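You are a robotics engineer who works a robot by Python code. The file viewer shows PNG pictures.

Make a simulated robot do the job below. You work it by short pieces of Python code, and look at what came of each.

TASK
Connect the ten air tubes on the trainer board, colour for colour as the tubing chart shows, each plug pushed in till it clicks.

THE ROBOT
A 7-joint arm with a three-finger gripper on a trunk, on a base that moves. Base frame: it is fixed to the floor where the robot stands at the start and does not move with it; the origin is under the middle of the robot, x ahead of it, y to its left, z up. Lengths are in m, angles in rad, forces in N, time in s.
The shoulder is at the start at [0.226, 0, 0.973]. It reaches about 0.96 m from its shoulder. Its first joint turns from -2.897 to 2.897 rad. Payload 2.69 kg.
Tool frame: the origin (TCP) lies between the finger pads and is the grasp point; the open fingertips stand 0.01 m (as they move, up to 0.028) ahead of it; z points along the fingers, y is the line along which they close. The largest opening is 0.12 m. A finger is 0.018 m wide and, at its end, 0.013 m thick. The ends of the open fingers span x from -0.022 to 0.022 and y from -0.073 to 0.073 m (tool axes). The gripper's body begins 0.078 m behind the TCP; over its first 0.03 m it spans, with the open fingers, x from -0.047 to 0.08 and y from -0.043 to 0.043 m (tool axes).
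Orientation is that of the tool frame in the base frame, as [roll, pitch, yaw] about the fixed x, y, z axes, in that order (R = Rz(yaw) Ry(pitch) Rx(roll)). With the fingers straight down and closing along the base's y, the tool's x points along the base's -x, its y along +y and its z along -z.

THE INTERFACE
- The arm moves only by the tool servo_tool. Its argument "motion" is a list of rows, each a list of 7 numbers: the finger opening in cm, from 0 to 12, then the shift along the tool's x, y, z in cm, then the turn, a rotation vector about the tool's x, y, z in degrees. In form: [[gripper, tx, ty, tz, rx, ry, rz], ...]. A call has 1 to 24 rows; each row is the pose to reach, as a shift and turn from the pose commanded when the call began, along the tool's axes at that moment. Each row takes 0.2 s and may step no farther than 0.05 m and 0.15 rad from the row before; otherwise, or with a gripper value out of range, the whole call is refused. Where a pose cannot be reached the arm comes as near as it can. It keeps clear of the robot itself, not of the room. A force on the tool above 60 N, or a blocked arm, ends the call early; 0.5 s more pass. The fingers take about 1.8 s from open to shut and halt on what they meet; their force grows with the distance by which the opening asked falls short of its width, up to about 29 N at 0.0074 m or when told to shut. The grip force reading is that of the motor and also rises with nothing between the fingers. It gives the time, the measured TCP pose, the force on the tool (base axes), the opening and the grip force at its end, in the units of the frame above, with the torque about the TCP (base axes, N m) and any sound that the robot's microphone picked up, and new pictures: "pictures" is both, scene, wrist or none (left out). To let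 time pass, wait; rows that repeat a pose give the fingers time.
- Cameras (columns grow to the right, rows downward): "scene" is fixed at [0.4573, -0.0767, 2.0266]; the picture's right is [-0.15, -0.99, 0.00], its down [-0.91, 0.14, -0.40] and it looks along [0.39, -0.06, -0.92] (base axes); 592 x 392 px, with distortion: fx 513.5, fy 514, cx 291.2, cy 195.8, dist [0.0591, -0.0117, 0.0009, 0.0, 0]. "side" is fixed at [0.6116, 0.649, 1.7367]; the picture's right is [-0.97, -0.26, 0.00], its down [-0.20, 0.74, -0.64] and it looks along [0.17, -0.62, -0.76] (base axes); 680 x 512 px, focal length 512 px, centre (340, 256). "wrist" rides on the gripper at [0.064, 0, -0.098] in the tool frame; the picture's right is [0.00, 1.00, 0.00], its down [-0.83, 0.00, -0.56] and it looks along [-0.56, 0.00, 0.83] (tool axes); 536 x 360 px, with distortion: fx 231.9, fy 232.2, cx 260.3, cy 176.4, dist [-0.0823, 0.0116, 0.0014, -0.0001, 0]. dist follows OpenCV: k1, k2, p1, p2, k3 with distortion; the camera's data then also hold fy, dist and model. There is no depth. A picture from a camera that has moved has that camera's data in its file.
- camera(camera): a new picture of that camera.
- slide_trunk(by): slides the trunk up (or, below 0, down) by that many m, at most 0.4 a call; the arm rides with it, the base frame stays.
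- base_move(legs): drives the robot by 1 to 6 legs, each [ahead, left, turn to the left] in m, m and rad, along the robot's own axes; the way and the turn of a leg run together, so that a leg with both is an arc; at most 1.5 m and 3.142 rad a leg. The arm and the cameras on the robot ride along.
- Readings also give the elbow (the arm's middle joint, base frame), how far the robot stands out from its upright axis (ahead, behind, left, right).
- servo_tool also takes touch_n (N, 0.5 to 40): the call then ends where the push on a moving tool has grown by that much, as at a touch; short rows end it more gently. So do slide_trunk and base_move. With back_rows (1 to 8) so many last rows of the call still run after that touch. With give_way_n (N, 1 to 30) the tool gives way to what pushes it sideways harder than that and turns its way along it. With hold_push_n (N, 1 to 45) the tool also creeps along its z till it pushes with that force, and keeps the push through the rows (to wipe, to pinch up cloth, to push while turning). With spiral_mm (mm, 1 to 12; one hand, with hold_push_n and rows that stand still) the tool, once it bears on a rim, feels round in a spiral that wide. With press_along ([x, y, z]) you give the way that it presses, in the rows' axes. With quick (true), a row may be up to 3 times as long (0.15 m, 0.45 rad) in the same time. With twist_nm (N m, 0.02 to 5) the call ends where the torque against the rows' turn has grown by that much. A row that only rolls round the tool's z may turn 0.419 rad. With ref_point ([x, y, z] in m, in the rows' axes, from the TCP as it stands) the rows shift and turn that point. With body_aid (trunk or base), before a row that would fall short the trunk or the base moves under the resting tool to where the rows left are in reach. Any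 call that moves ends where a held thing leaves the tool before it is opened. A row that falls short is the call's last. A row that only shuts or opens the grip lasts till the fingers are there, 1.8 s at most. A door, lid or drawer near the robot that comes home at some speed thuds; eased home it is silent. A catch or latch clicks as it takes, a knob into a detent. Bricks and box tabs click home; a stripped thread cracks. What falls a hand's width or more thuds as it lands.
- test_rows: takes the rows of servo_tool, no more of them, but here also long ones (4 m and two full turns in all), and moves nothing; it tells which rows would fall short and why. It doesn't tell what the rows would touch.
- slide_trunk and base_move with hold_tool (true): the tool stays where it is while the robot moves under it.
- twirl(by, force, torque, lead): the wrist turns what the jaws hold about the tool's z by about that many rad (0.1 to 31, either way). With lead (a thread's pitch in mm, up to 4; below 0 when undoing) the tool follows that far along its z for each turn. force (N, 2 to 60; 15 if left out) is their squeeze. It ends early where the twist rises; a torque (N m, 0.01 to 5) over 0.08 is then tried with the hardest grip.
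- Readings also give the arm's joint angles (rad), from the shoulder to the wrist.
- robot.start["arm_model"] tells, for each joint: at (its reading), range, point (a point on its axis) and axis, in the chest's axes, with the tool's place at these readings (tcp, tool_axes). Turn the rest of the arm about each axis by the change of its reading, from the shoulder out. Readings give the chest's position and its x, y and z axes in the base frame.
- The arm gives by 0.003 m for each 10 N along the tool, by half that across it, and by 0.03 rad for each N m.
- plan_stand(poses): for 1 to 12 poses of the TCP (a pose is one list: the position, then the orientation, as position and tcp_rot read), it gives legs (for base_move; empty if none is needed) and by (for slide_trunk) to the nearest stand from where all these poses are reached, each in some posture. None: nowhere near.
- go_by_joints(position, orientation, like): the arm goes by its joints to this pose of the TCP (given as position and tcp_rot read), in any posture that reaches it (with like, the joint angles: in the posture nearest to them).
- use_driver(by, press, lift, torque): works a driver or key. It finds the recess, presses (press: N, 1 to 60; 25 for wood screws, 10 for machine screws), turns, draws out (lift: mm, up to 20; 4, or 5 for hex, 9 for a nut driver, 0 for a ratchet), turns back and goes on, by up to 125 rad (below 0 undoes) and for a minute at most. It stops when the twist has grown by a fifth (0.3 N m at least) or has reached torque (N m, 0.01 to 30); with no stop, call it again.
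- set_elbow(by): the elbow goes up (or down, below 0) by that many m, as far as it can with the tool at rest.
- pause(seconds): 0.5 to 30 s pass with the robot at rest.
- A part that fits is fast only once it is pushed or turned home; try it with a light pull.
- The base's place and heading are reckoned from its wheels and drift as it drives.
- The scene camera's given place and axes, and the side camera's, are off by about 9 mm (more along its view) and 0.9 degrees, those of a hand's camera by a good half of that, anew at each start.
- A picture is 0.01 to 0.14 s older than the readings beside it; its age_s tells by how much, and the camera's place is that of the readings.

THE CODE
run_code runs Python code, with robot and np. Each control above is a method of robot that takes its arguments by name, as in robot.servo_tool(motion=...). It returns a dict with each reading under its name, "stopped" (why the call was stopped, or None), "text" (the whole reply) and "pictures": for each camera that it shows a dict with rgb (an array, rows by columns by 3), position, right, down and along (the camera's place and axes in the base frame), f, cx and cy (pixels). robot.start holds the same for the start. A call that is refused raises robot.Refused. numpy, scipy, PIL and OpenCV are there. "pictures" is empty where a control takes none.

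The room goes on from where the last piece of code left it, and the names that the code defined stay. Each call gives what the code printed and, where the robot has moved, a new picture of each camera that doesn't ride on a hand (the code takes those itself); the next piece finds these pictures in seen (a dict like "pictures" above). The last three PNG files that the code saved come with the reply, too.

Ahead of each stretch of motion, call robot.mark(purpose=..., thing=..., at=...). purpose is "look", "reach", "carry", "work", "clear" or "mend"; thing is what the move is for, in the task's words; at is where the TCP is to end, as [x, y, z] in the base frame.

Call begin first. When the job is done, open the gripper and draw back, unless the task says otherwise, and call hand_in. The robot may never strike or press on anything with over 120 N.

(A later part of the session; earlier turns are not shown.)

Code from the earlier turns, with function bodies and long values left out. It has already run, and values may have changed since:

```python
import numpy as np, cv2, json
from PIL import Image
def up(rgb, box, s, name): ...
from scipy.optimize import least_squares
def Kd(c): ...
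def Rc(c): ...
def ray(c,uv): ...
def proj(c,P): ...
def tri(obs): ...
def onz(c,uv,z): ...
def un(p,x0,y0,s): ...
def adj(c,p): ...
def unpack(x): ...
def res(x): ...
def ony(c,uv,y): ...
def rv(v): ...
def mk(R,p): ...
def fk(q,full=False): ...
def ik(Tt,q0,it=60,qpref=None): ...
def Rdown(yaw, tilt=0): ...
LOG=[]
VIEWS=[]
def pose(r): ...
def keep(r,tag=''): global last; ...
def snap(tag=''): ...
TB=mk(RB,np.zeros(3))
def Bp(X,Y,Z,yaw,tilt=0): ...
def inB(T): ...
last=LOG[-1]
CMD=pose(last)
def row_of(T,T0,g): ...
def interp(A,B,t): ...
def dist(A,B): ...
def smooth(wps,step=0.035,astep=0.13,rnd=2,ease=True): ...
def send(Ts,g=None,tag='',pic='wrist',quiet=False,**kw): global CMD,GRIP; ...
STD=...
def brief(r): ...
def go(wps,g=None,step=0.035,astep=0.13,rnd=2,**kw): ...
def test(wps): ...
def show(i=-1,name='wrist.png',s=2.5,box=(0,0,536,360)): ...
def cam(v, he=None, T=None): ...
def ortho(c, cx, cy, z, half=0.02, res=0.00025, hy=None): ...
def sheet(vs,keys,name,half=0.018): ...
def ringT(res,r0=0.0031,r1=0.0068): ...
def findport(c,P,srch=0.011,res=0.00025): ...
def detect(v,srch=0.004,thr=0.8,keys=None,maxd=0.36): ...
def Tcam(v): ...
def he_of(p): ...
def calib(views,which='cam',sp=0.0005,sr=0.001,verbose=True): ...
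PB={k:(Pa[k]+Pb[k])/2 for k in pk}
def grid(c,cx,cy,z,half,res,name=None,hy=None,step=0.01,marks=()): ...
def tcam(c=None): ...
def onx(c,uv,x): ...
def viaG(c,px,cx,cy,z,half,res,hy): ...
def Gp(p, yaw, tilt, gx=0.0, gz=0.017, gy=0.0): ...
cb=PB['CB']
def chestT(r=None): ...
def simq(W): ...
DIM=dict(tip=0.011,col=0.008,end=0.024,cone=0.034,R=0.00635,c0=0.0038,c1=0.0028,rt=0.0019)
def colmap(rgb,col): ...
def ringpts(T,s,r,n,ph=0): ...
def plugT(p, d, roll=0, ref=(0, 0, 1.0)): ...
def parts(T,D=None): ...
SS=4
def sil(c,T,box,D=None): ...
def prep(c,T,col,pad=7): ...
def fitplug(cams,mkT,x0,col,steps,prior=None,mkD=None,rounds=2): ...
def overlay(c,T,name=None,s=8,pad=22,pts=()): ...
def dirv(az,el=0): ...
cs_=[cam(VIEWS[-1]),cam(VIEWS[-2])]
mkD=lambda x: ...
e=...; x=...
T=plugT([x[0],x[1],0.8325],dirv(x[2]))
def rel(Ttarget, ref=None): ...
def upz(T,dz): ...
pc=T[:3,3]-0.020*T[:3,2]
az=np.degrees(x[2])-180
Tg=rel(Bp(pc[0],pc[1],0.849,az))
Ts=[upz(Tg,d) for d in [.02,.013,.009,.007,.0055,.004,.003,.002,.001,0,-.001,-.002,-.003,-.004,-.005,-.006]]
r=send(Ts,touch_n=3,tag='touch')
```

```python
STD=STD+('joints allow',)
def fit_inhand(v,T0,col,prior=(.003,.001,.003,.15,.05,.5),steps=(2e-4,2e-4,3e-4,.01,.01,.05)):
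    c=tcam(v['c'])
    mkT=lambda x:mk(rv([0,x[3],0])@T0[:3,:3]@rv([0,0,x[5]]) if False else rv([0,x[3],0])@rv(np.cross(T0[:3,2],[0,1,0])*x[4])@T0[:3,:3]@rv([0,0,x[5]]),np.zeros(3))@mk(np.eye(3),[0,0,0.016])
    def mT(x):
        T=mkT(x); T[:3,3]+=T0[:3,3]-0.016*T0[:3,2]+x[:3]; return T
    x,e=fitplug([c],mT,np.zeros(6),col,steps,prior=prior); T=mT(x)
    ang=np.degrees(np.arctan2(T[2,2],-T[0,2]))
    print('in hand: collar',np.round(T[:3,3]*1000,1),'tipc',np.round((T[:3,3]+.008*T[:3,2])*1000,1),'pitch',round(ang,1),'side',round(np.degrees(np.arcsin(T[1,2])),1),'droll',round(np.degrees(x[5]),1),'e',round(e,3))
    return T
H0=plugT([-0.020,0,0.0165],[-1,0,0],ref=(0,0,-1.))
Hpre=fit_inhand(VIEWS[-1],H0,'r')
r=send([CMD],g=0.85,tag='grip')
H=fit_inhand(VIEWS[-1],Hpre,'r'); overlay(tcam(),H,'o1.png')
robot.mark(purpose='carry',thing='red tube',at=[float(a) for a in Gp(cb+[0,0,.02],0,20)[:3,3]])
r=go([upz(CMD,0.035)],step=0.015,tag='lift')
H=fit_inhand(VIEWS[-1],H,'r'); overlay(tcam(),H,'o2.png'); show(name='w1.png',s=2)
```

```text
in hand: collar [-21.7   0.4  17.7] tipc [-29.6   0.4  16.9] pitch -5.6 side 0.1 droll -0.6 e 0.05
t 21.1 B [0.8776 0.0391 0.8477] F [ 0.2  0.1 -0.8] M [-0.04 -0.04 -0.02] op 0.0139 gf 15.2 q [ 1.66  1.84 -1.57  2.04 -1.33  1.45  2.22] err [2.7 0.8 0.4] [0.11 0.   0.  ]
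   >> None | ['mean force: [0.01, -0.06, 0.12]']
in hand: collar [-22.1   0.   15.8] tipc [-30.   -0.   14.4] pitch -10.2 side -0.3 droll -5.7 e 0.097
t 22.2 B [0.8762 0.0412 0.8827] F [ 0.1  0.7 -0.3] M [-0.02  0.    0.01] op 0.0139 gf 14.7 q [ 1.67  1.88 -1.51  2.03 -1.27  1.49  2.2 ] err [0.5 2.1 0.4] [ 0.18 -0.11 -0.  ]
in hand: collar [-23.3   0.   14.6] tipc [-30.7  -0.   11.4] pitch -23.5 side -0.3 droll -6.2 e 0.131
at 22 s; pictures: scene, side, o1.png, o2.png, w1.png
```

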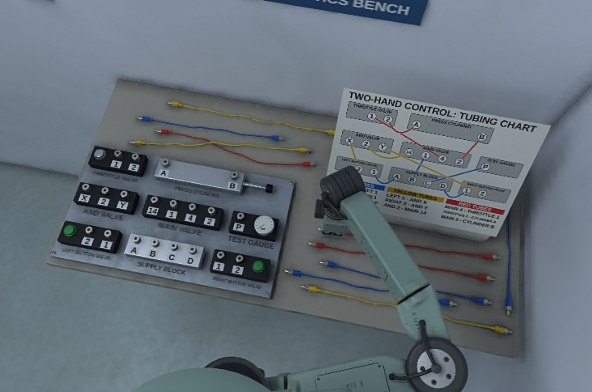

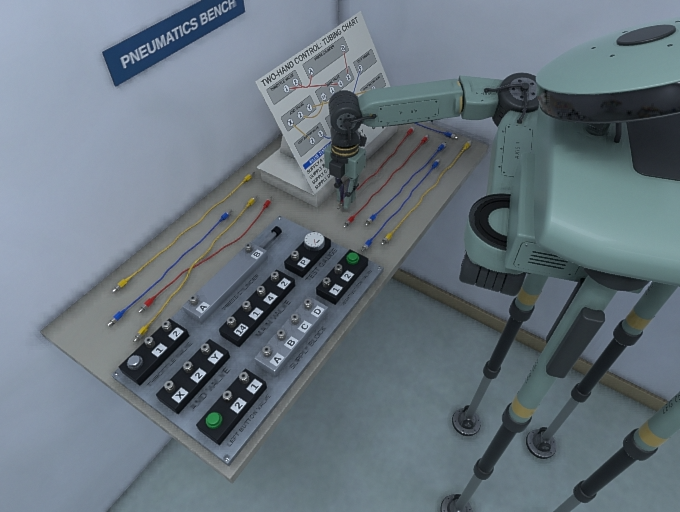

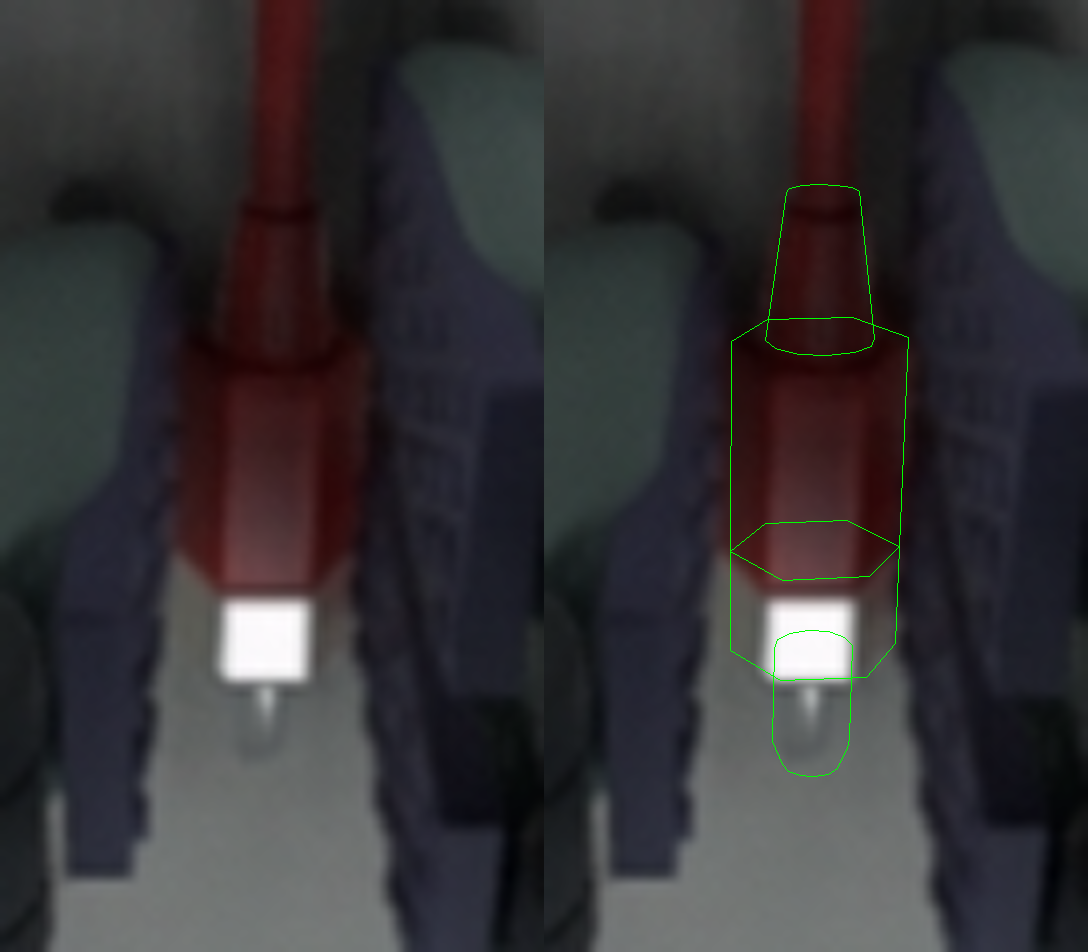

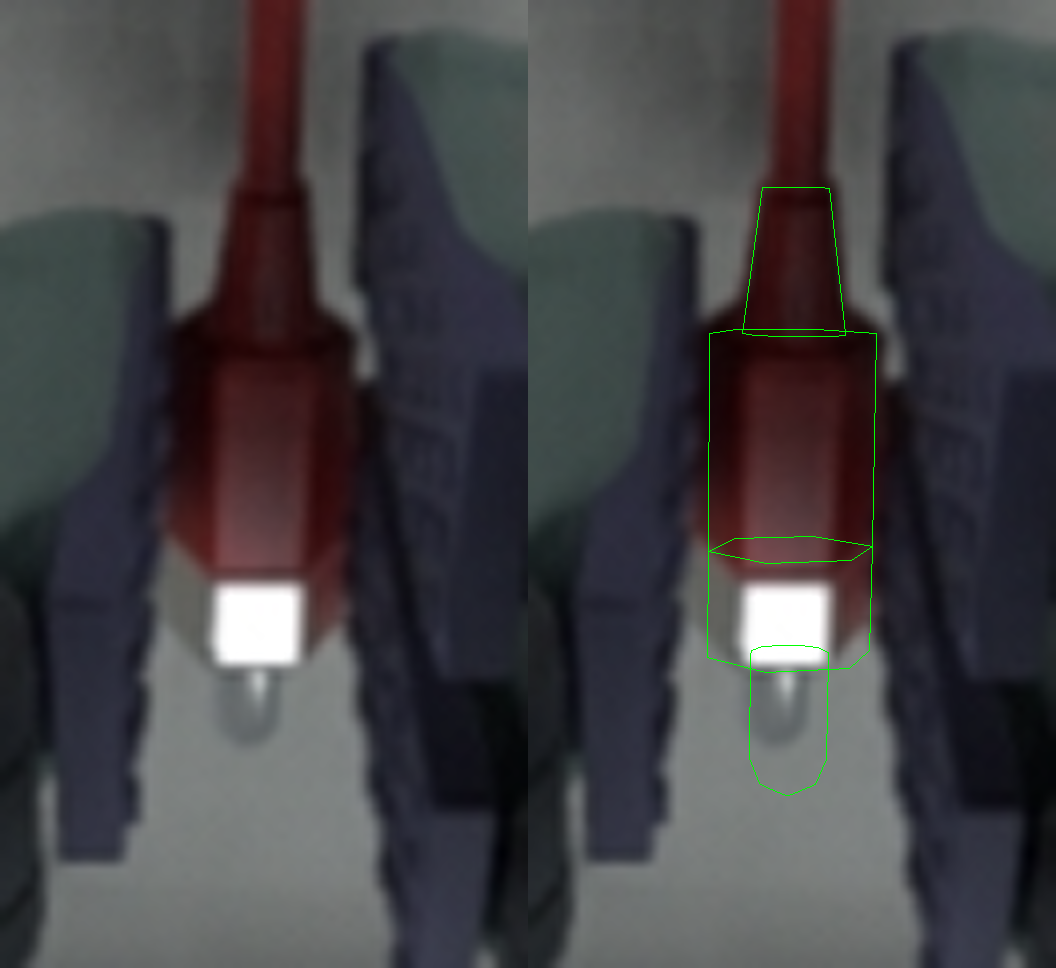

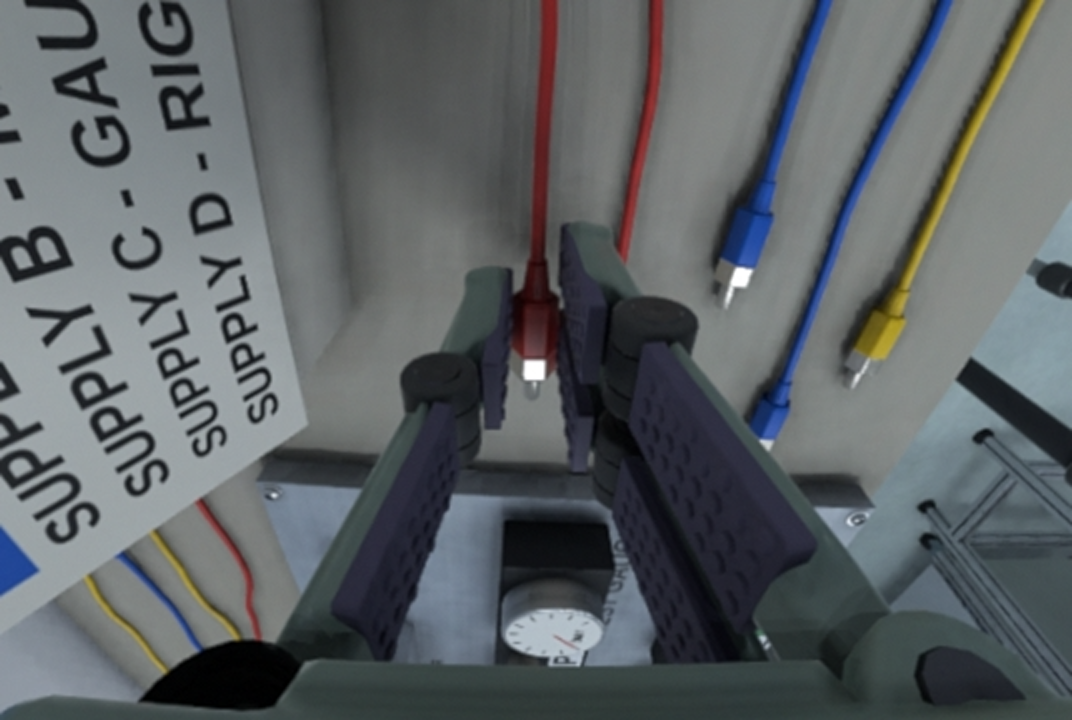

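```python
tipc=np.array([-0.0285,0,0.0165])
def Tp(p,yaw,tilt,t): return Gp(p,yaw,tilt,t[0],t[2],t[1])
Th=Tp(cb+[0,0,0.014],0,55,tipc)
print(inB(Th))
W=[Bp(.872,.09,.955,-80,8),Bp(.90,.21,.975,-40,30),upz(Th,0.035),Th]
test(W); simq(W)
r=go(W,step=0.03,astep=0.12,tag='hover'); show(name='w1.png',s=2)
print(detect(VIEWS[-1],0.008,0.7))
up(VIEWS[-1]['c']['rgb'],(215,120,320,240),8,'o1.png')
```

```text
[[ 0.5736  0.      0.8192  0.9668]
 [ 0.     -1.     -0.      0.3002]
 [ 0.8192  0.     -0.5736  0.9294]
 [ 0.      0.      0.      1.    ]]
every row is in reach
[ 1.54  1.93 -1.33  2.04 -1.25  1.7   2.28] 0.0 elbow [ 0.61 -0.14  1.16] wrist [0.87 0.12 1.19]
[ 1.19  1.98 -1.32  2.17 -1.56  1.78  2.02] 0.0 elbow [ 0.7  -0.06  1.18] wrist [0.81 0.29 1.18]
[ 1.13  1.81 -1.43  2.33 -2.26  1.52  1.61] 0.0 elbow [ 0.73 -0.06  1.11] wrist [0.77 0.3  1.1 ]
[ 1.12  1.78 -1.53  2.35 -2.35  1.5   1.67] 0.0 elbow [ 0.74 -0.06  1.1 ] wrist [0.77 0.3  1.06]
t 26.4 B [0.9662 0.2975 0.9319] F [-0.1 -0.3 -0.4] M [ 0.04 -0.02 -0.01] op 0.0139 gf 15.2 q [ 1.13  1.82 -1.54  2.36 -2.34  1.47  1.69] err [ 1.7  2.6 -1.9] [0.04 0.12 0.04]
{'CA': (array([ 28.2467, 197.4006]), 0.9756376147270203, array([0.9639, 0.4763, 0.8826]))}
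at 26 s; pictures: scene, side, w1.png, o1.png
```

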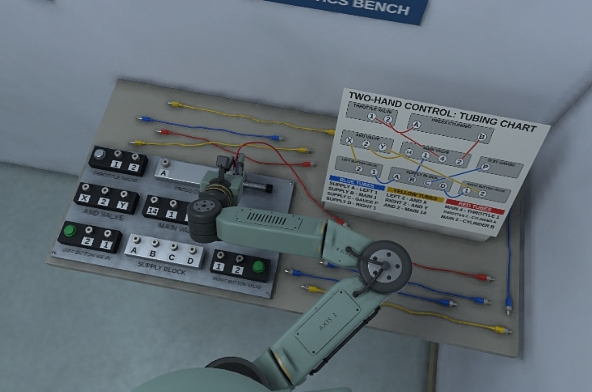

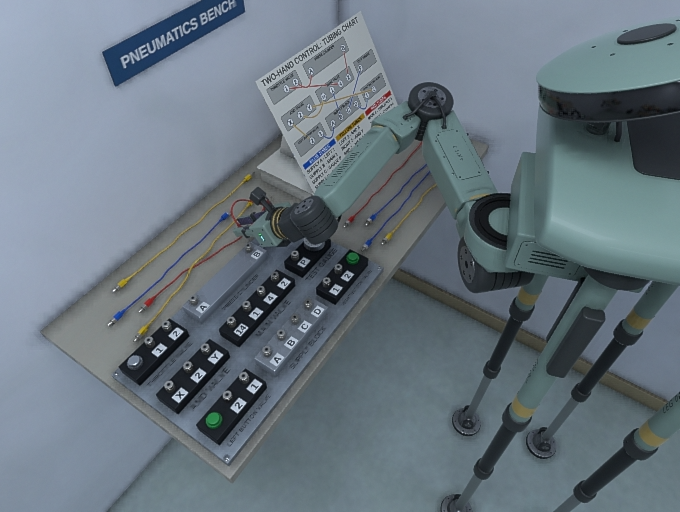

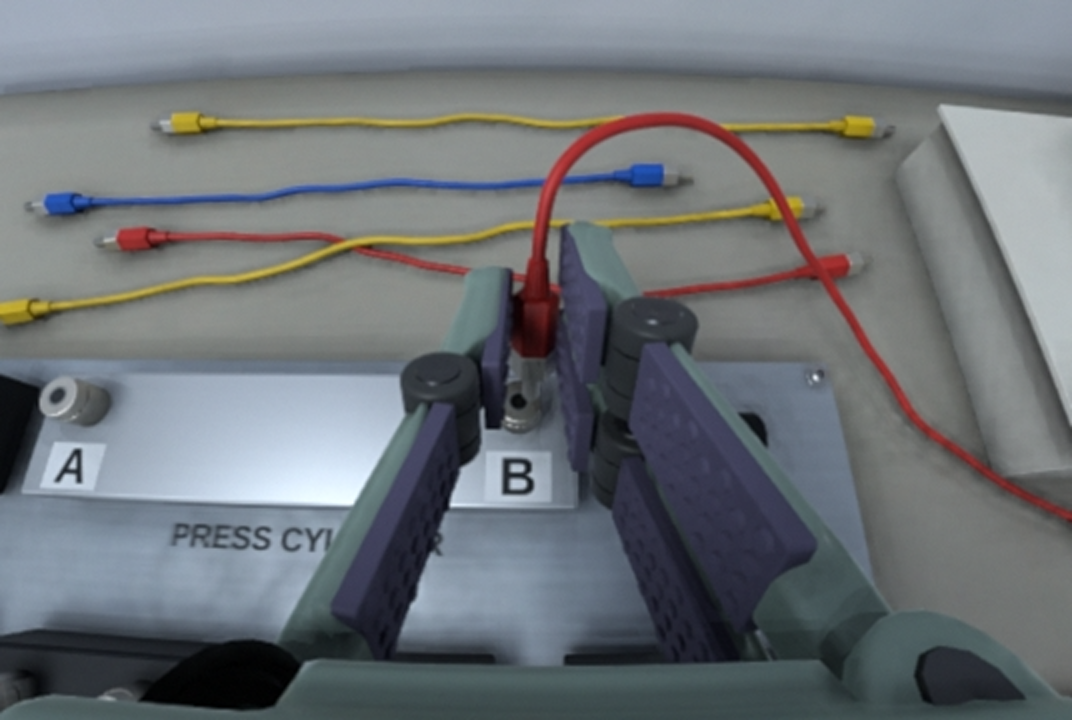

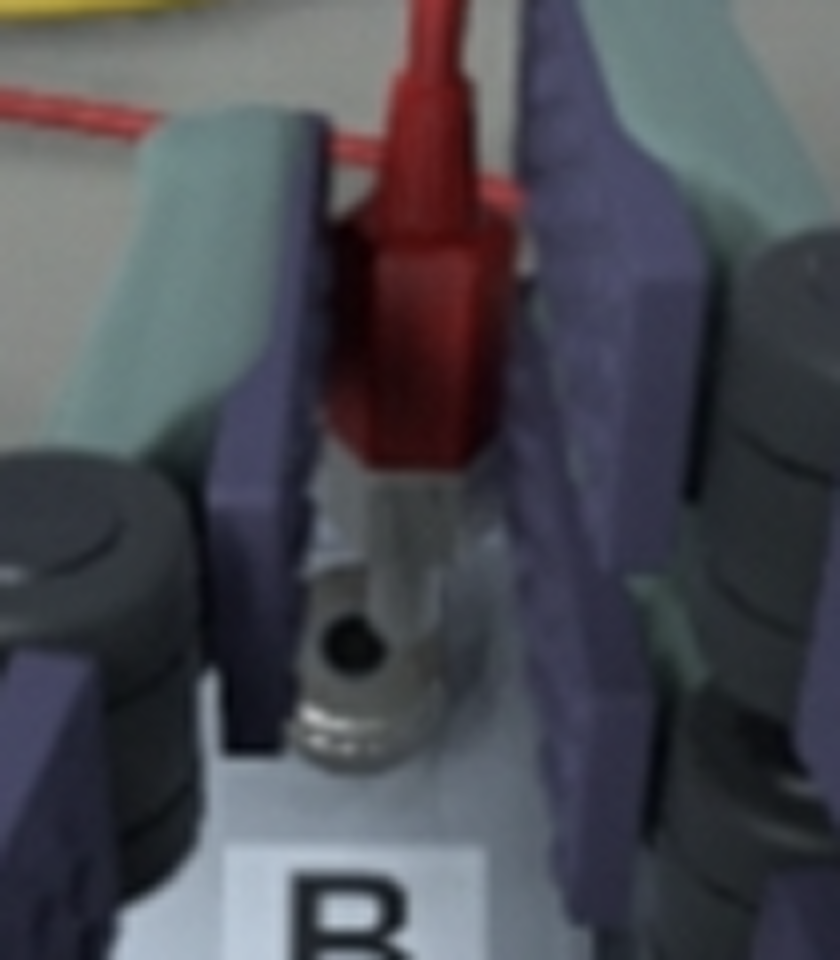

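```python
def findhole(c,P,srch=0.006,res=0.0002,rh=0.003):
    im=ortho(c,*P,half=srch+0.007,res=res).astype('f4'); g=np.log(im.max(2)+8)
    n=int(0.0055/res);a=np.arange(-n,n+1)*res;R=np.hypot(*np.meshgrid(a,a))
    ins=(R<rh*0.85).astype('f4'); out=((R>rh*1.2)&(R<rh*1.7)).astype('f4')
    sc_=cv2.filter2D(g,-1,out/out.sum()-ins/ins.sum())
    h=g.shape[0]//2;k=int(srch/res); sub=sc_[h-k:h+k+1,h-k:h+k+1]
    i,j=np.unravel_index(sub.argmax(),sub.shape)
    return np.array([P[0]-(i-k)*res,P[1]-(j-k)*res,P[2]]),float(sub[i,j])
v=VIEWS[-1]; c=cam(v); Q,s_=findhole(c,PB['CB']); print(Q,s_,Q-PB['CB'])
v['ports']['CB']=(proj(c,Q)[0],s_,Q)
vs=[u for u in VIEWS if len(u.get('ports',[]))>=2]
he,P=calib(vs,'tcp',sp=0.001,sr=0.002); he,P=calib(vs,'cam',sp=0.001,sr=0.002)
for u in VIEWS: print(u['tag'],np.round((np.linalg.inv(u['T'])@Tcam(u))[:3,3]*1000,1),end='; ')
print()
for L in LOG[2:]:
    print(np.round((np.linalg.inv(pose(L))@chestT(L)@fk(L['joint angles']))[:3,3]*1000,1),np.array(L['chest position']),L['robot x, y, heading'])
def zoom(c,box,s,name=None,pts=(),gamma=0.7):
    x0,y0,x1,y1=box; im=c['rgb'][y0:y1,x0:x1].astype('f4')/255; im=(im/np.percentile(im,98)).clip(0,1)**gamma
    im=cv2.resize((im*255).astype('u1'),None,fx=s,fy=s,interpolation=cv2.INTER_CUBIC)
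    for x in range(int(np.ceil(x0/5)*5),x1,5):
        j=int((x-x0+.5)*s); cv2.line(im,(j,0),(j,6),(255,255,0),1)
        if x%10==0: cv2.putText(im,str(x),(j-12,18),0,.4,(255,255,0),1)
    for y in range(int(np.ceil(y0/5)*5),y1,5):
        i=int((y-y0+.5)*s); cv2.line(im,(0,i),(6,i),(255,255,0),1)
        if y%10==0: cv2.putText(im,str(y),(8,i+4),0,.4,(255,255,0),1)
    for p in pts: cv2.drawMarker(im,(int(round((p[0]-x0+.5)*s-.5)),int(round((p[1]-y0+.5)*s-.5))),(255,0,255),cv2.MARKER_CROSS,9,1)
    if name: Image.fromarray(im).save(name)
    return im
Image.fromarray(np.hstack([zoom(VIEWS[i]['c'],(245,120,291,215),10,pts=proj(tcam(),[tipc])) for i in (-4,-2,-1)])).save('o1.png')
```

```text
[0.9633 0.3028 0.8826] 1.132376790046692 [-0.0006  0.0026  0.    ]
tcp cost 7.2 154 he [-3.13 -3.95 -0.37] [ 0.2   0.11 -0.22] z 0.8825 sd [1.26 0.94 2.23] [0.11 0.12 0.15] 2.4 
 [[-1.28 -0.08  1.06 -1.55 -0.5  -0.23]
 [ 0.37 -0.22 -0.15  0.42  1.23 -0.24]
 [ 0.44 -0.31 -0.59  1.06 -0.41  0.17]
 [ 0.09  0.39 -0.25  0.19 -0.03 -0.06]]
cam cost 8.8 154 he [-2.89 -4.14  1.19] [ 0.17  0.09 -0.05] z 0.8824 sd [1.26 0.95 2.23] [0.11 0.12 0.16] 2.42 
 [[-2.52  0.01  0.67 -0.93 -0.7  -0.17]
 [ 1.11 -0.41  0.05  0.38  1.12 -0.51]
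 [ 0.1  -0.21 -0.14  0.76 -0.16 -0.07]
 [ 0.33  0.38 -0.48 -0.06 -0.04  0.62]]
s1 [ 2.3 -1.  -1.3]; a1 [-0.8 -0.2 -1.7]; a2 [-0.1 -0.3 -1.9]; a3 [-1.1  0.2 -1.2]; a4 [-1.5 -0.4 -0.9]; h1 [ 1.6  1.5 -0.7]; touch [ 1.5  1.  -1.5]; grip [-0.6  0.6 -0.3]; lift [ 0.  -0.9  0. ]; hover [-0.4  0.9 -1.3]; 
[1.1 0.4 0.8] [0.3905 0.0009 1.0218] [0.2658, 0.0005, -0.001]
[ 0.9  1.  -1.3] [0.391  0.0003 1.0239] [0.2658, 0.0005, -0.001]
[-0.6 -0.2 -1. ] [0.391  0.0002 1.0235] [0.2658, 0.0005, -0.001]
[ 0.5 -0.4  0.1] [0.3909 0.0008 1.0221] [0.2658, 0.0004, -0.001]
[-1.1  0.5  0. ] [0.3915 0.0003 1.0237] [0.2658, 0.0004, -0.001]
[ 0.4 -0.5  0.1] [0.3913 0.0004 1.0237] [0.2658, 0.0004, -0.001]
[-1.6 -0.6 -0.6] [0.3915 0.0004 1.0237] [0.2658, 0.0004, -0.001]
[-0.7 -1.9 -0.1] [0.3914 0.0004 1.0237] [0.2658, 0.0004, -0.001]
[-1.6 -1.2  0.6] [0.391  0.0013 1.024 ] [0.2658, 0.0004, -0.001]
at 26 s; pictures: o1.png
```

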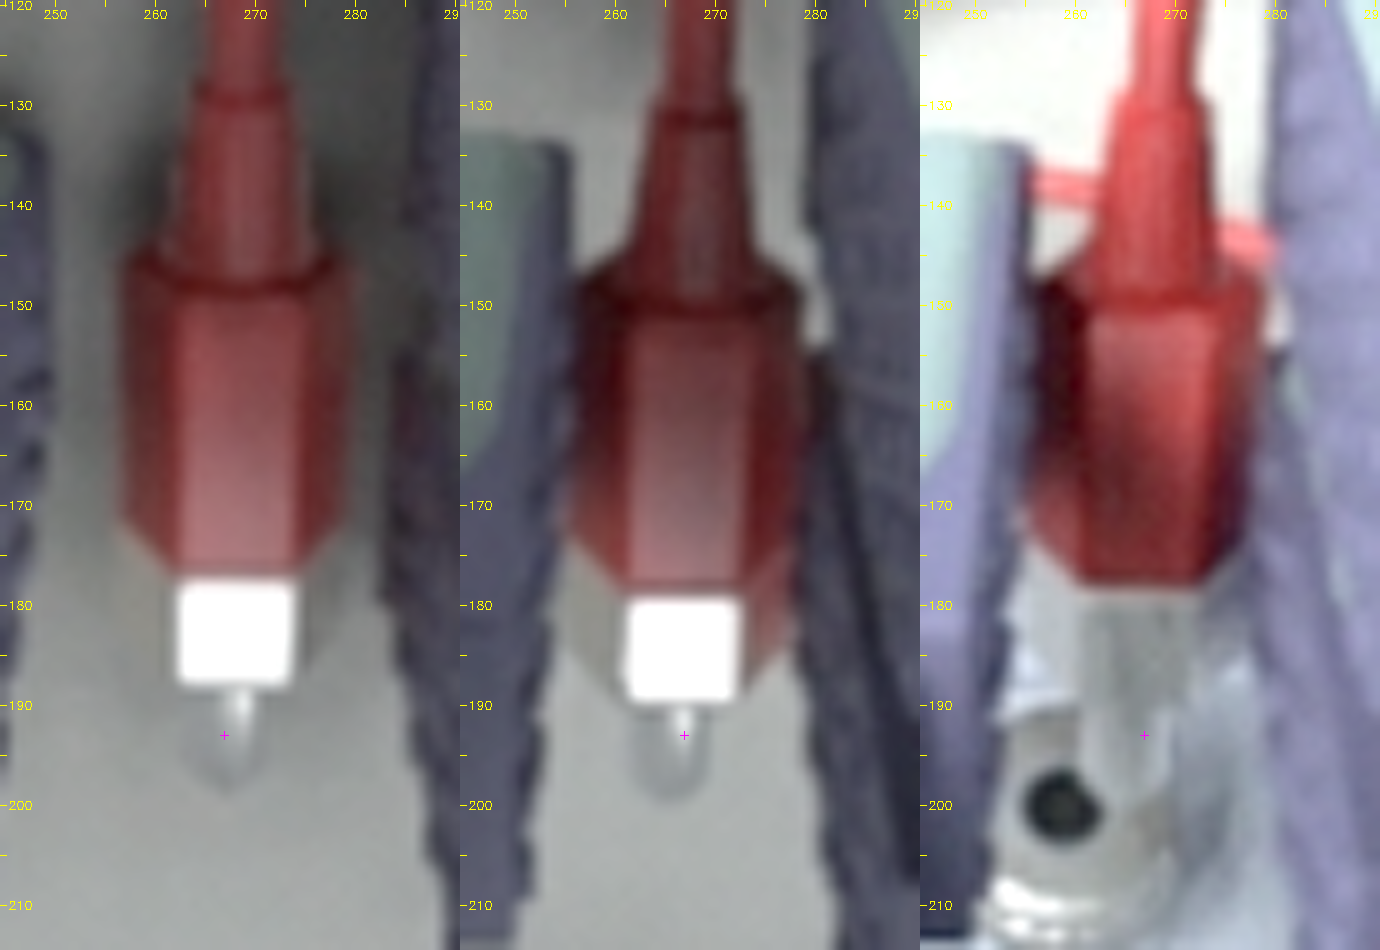

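```python
tipc=onz(tcam(),(265.3,195.6),0.0165); print(tipc)
def tipB(t,T=None): return (inB(pose(last) if T is None else T)@np.r_[t,1])[:3]
print('tip',tipB(tipc),'hole',Q,Q-tipB(tipc))
def shiftB(T,d): T=T.copy(); T[:3,3]+=TB[:3,:3]@np.array(d,float); return T
d=Q-tipB(tipc)
Tm=shiftB(CMD,d)     # tip centre level with the port's top
robot.mark(purpose='work',thing='red tube plug into cylinder B',at=[float(a) for a in Tm[:3,3]])
Ts=[upz(Tm,z) for z in [.011,.008,.006,.0045,.003,.002,.001,0,-.001,-.002,-.003,-.004,-.005,-.006]]
r=send(Ts,touch_n=2.5,tag='mouth')
print('tip',tipB(tipc),tipB(tipc)-Q)
Image.fromarray(np.hstack([zoom(VIEWS[i]['c'],(240,120,296,225),9,pts=proj(tcam(),[tipc])) for i in (-2,-1)])).save('o1.png')
```

```text
[-0.0305 -0.001   0.0165]
tip [0.9623 0.2986 0.8974] hole [0.9633 0.3028 0.8826] [ 0.0011  0.0042 -0.0149]
t 28.6 B [0.968  0.3012 0.9178] F [ 2.1 -1.6  1.5] M [-0.   -0.05 -0.02] op 0.0139 gf 14.9 q [ 1.1   1.8  -1.58  2.35 -2.38  1.48  1.71] err [-0.  0. -0.] [ 0.  0. -0.]
   >> stopped in row 8: the force on the tool changed by as much as was asked; the commanded pose now lies on the row's line, as far along as the tool got | ["stopped in row 8: the force on the tool changed by as much as was asked; the commanded pose now lies on the row's line, as far along as the tool got"]
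tip [0.964  0.3023 0.8833] [ 0.0007 -0.0005  0.0008]
at 29 s; pictures: scene, side, o1.png
```

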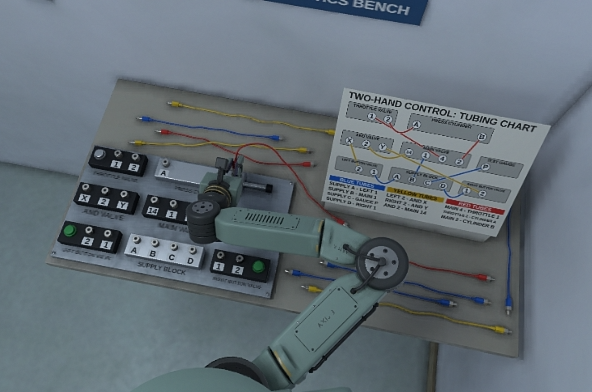

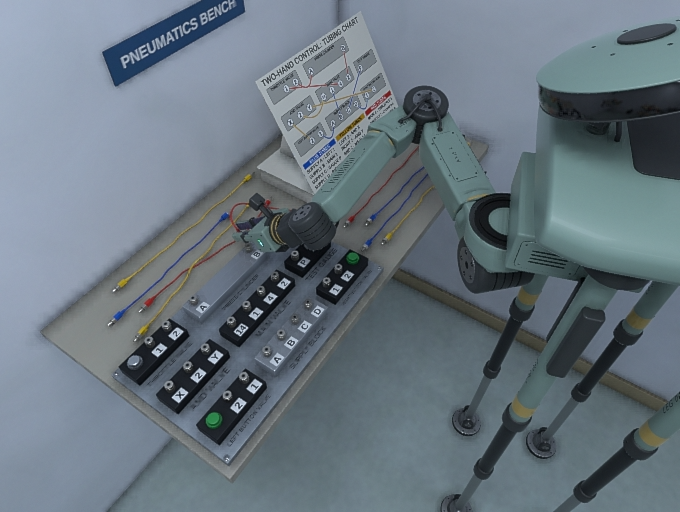

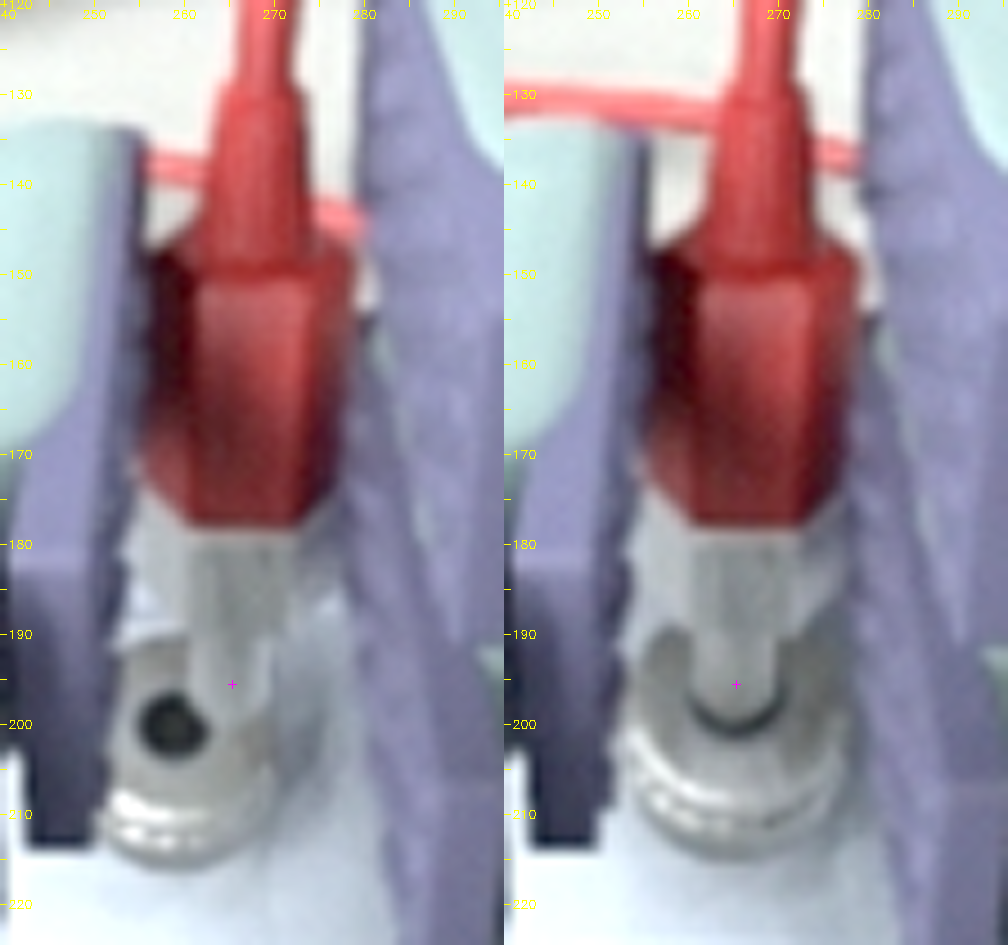

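```python
def pivot_pose(hole,yaw,b,beta,C,L,sink=0.0):
    a=np.radians(yaw); h=np.array([np.cos(a),np.sin(a),0])
    G=np.array(hole)+L*(np.cos(np.radians(beta))*h+np.array([0,0,np.sin(np.radians(beta))]))-[0,0,sink]
    return Tp(G,yaw,b,C)
def down_tool(): return [float(a) for a in CMD[:3,:3].T@np.array([0,0,-1.])]
C=np.array([-0.005,-0.001,0.0165]); L=np.linalg.norm(C-tipc)
hole=tipB(tipc,CMD); print(hole,L)
Ts=[pivot_pose(hole,0,55-9*t,55+17*t,C,L) for t in [0,.15,.35,.55,.75,1,1,1]]
r=send(Ts,hold_push_n=3,press_along=down_tool(),tag='piv1'); print(r['text'])
print('C',tipB(C)-hole)
Image.fromarray(np.hstack([zoom(VIEWS[i]['c'],(240,120,296,225),9) for i in (-2,-1)])).save('o1.png')
```

```text
[0.964  0.3023 0.8833] 0.025522352193192707
t 30.4 B [0.9649 0.3021 0.9209] F [ 3.7 -1.   2.8] M [-0.08 -0.16  0.01] op 0.0133 gf 15.0 q [ 1.11  1.8  -1.5   2.28 -2.17  1.46  1.61] err [ 0.  0. -0.] [-0. -0.  0.]
   >> None | ['mean force: [3.68, -3.27, 3.63]']
clock: 30.4
position: [1.0105, -0.0348, 0.9209]
tcp_rot: [3.141, -0.813, -0.341]
ft_force: [3.2, -2.2, 2.8]
mean force: [3.68, -3.27, 3.63]
wrist_torque: [-0.13, -0.12, 0.01]
opening: 0.0133
finger_force: 15.0
joint angles: [1.107, 1.805, -1.501, 2.285, -2.168, 1.463, 1.606]
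elbow: [0.6799, -0.2983, 1.1101]
joints allow a turn about the tool's z of: [1.92, -4.712]
trunk travel left (down, up): [-0.602, 0.011]
robot x, y, heading: [0.2658, 0.0005, -0.001]
stands out: [0.776, 0.306, 0.306, 0.365]
chest position: [0.391, 0.0013, 1.0239]
chest axes: [[1.0, 0.0007, 0.0], [-0.0007, 1.0, 0.0001], [0.0, -0.0001, 1.0]]
C [0.0094 0.0008 0.0226]
at 30 s; pictures: scene, side, o1.png
```

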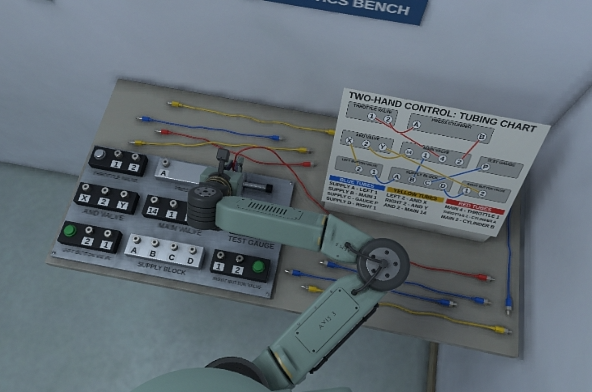

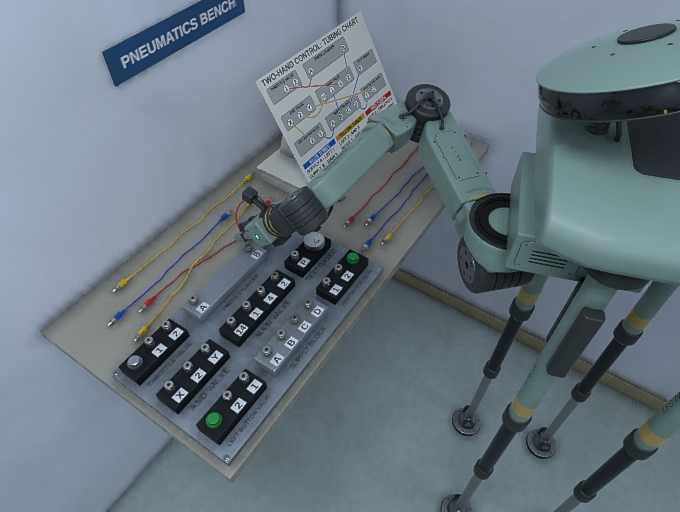

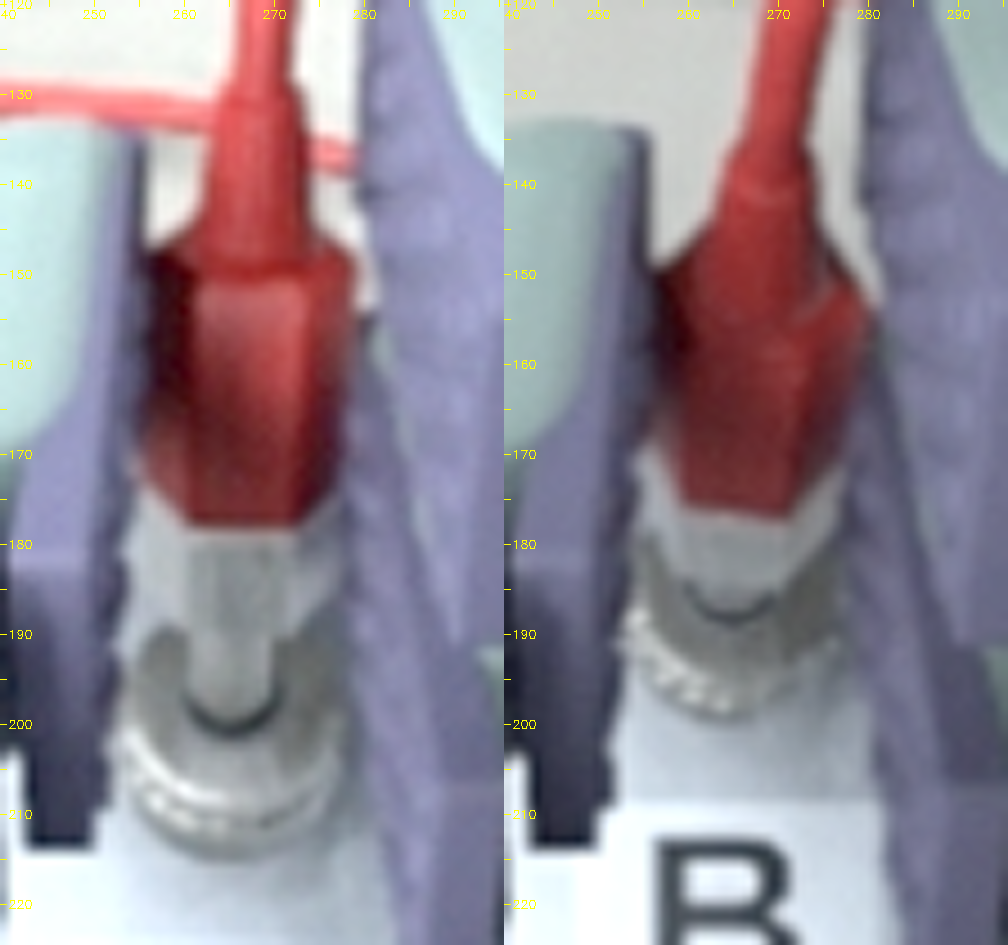

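```python
h2=hole+[0,-0.0004,-0.0015]
Ts=[pivot_pose(h2,0,46-14*t,72+18*t,C,L) for t in [.15,.35,.55,.75,1,1,1,1]]
r=send(Ts,hold_push_n=3,press_along=down_tool(),tag='piv2')
print('C',tipB(C)-hole)
Image.fromarray(np.hstack([zoom(VIEWS[i]['c'],(240,110,296,215),9) for i in (-2,-1)])).save('o1.png'); show(name='w1.png',s=2)
```

```text
t 32.2 B [0.9582 0.3015 0.9228] F [ 3.9 -0.1  2. ] M [ 0.09 -0.18  0.01] op 0.0119 gf 11.3 q [ 1.09  1.79 -1.42  2.14 -1.85  1.48  1.43] err [ 0. -0.  0.] [-0.  0. -0.]
   >> None | ['mean force: [3.89, -1.05, 1.21]']
C [-0.0014  0.0004  0.0228]
at 32 s; pictures: scene, side, o1.png, w1.png
```

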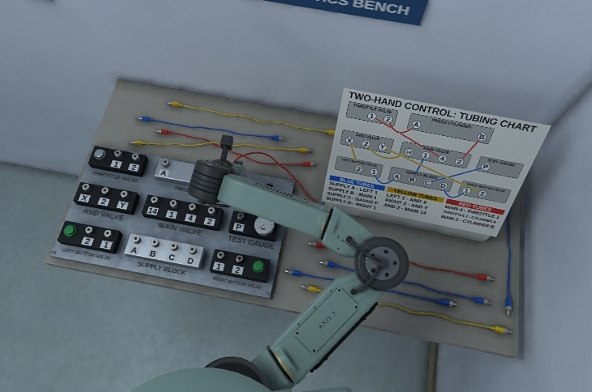

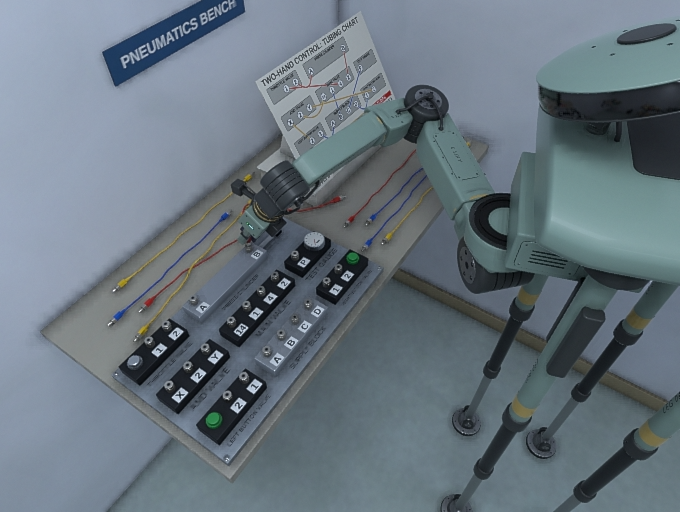

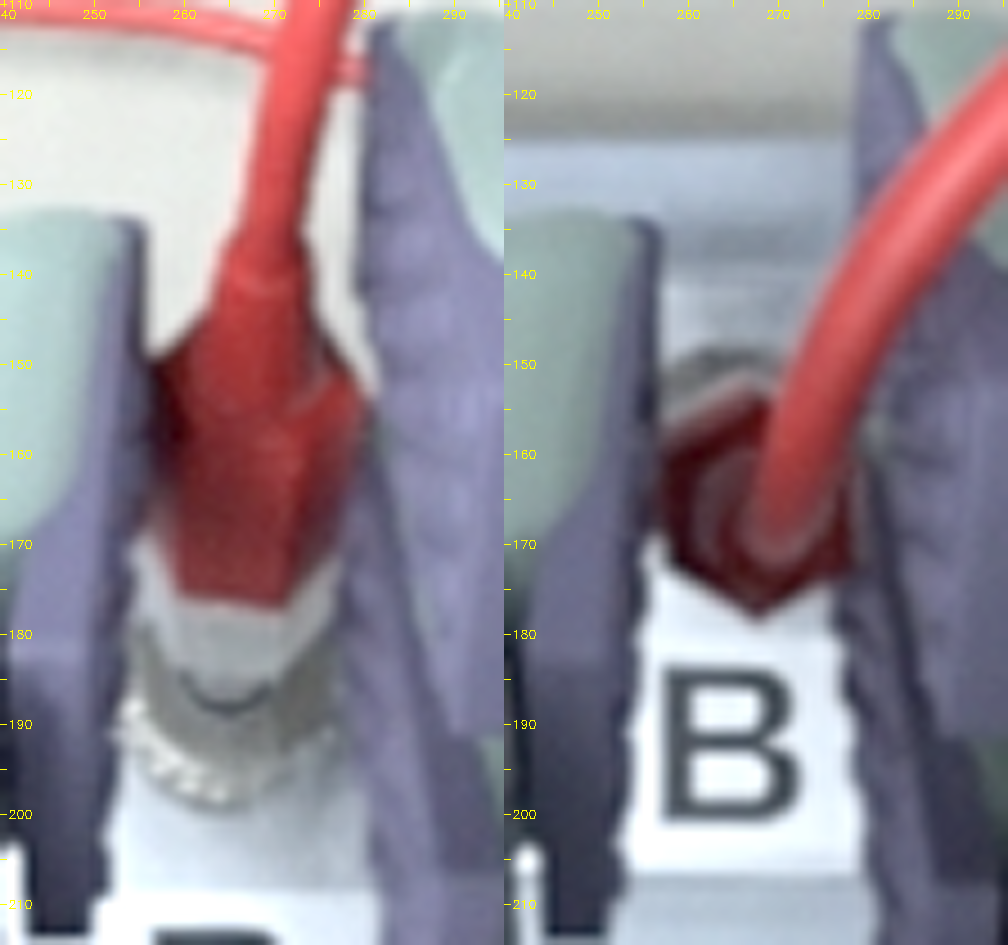

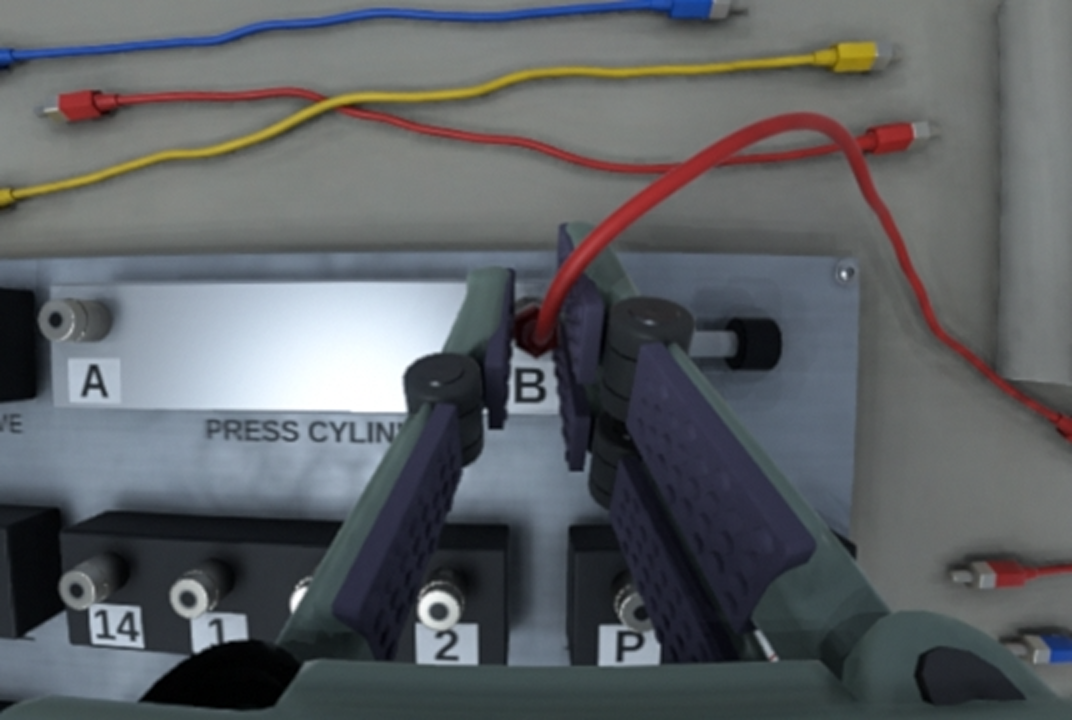

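```python
T1=shiftB(CMD,[0.0016,0,0])
r=send([T1]*7,hold_push_n=5,press_along=down_tool(),tag='slide')
print('C',tipB(C)-hole)
Image.fromarray(np.hstack([zoom(VIEWS[i]['c'],(240,110,296,215),9) for i in (-2,-1)])).save('o1.png')
```

```text
t 34.0 B [0.9584 0.3017 0.9224] F [ 1.5 -0.7  5. ] M [-0.04 -0.07 -0.07] op 0.0119 gf 11.1 q [ 1.09  1.79 -1.42  2.14 -1.85  1.48  1.43] err [ 0.  0. -0.] [-0.  0. -0.]
   >> None | ['mean force: [0.94, -1.04, 4.51]']
C [-0.0012  0.0005  0.0224]
at 34 s; pictures: scene, side, o1.png
```

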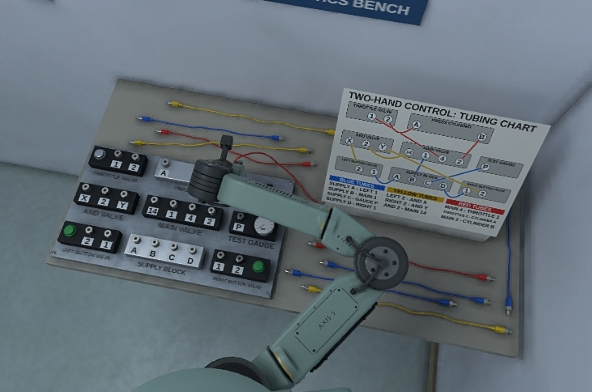

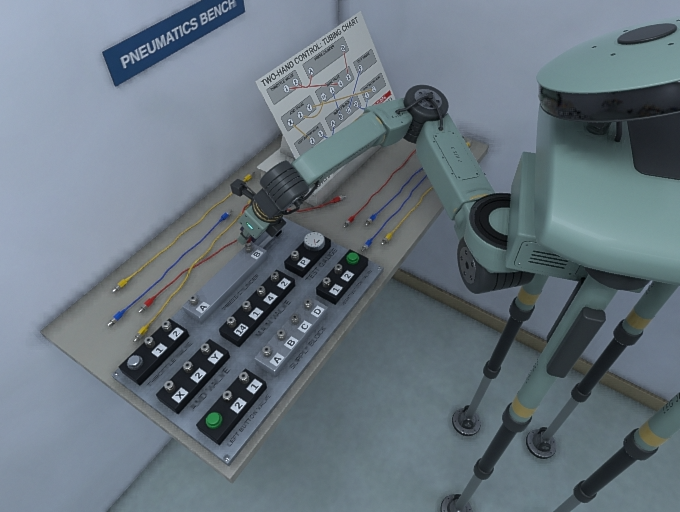

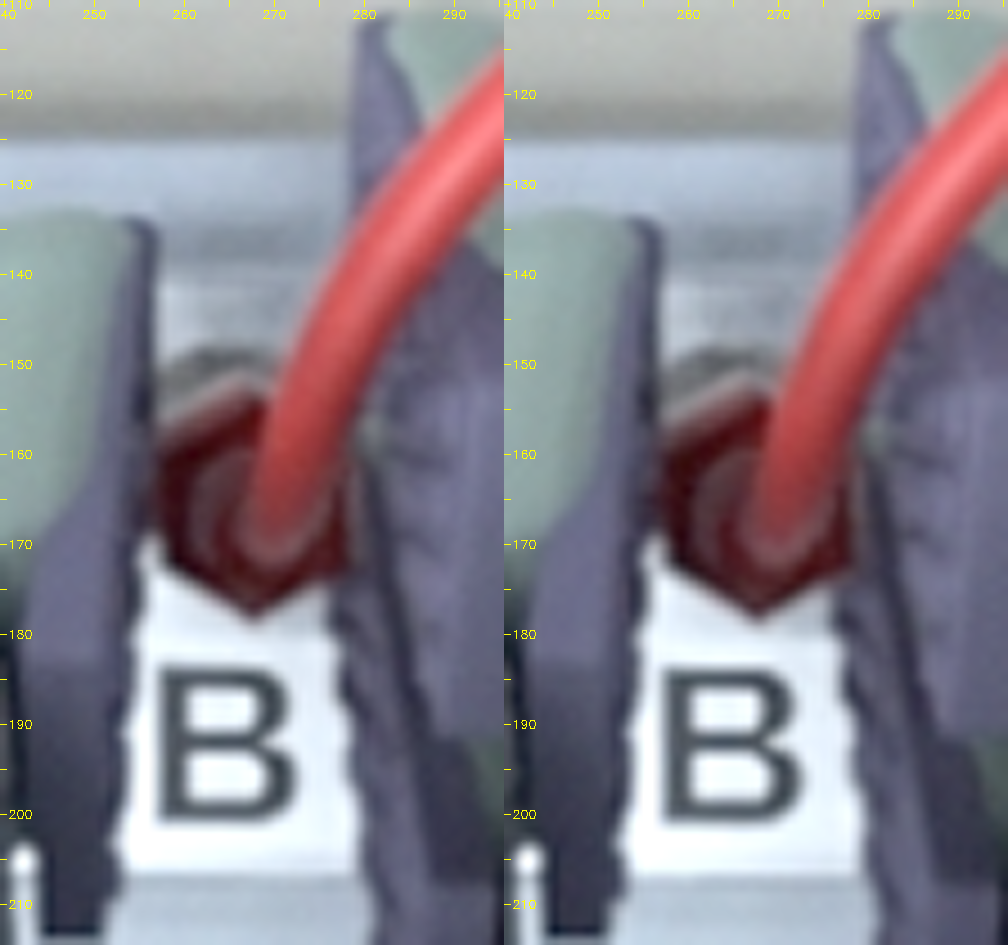

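```python
T1=shiftB(CMD,[0.0034,0.0002,0])
r=send([interp(CMD,T1,t) for t in [.4,.8,1,1,1,1,1,1]],hold_push_n=5,press_along=down_tool(),tag='slide')
print('C',tipB(C)-hole)
Image.fromarray(np.hstack([zoom(VIEWS[i]['c'],(240,110,296,215),9) for i in (-2,-1)])).save('o1.png')
```

```text
t 35.8 B [0.9608 0.3022 0.9204] F [-0.5 -0.6  3.4] M [-0.05  0.07 -0.02] op 0.0119 gf 11.1 q [ 1.08  1.79 -1.42  2.13 -1.85  1.48  1.42] err [ 0. -0. -0.] [ 0. -0. -0.]
   >> None | ['mean force: [-1.64, -0.71, 4.06]']
C [0.0011 0.0011 0.0204]
at 36 s; pictures: scene, side, o1.png
```

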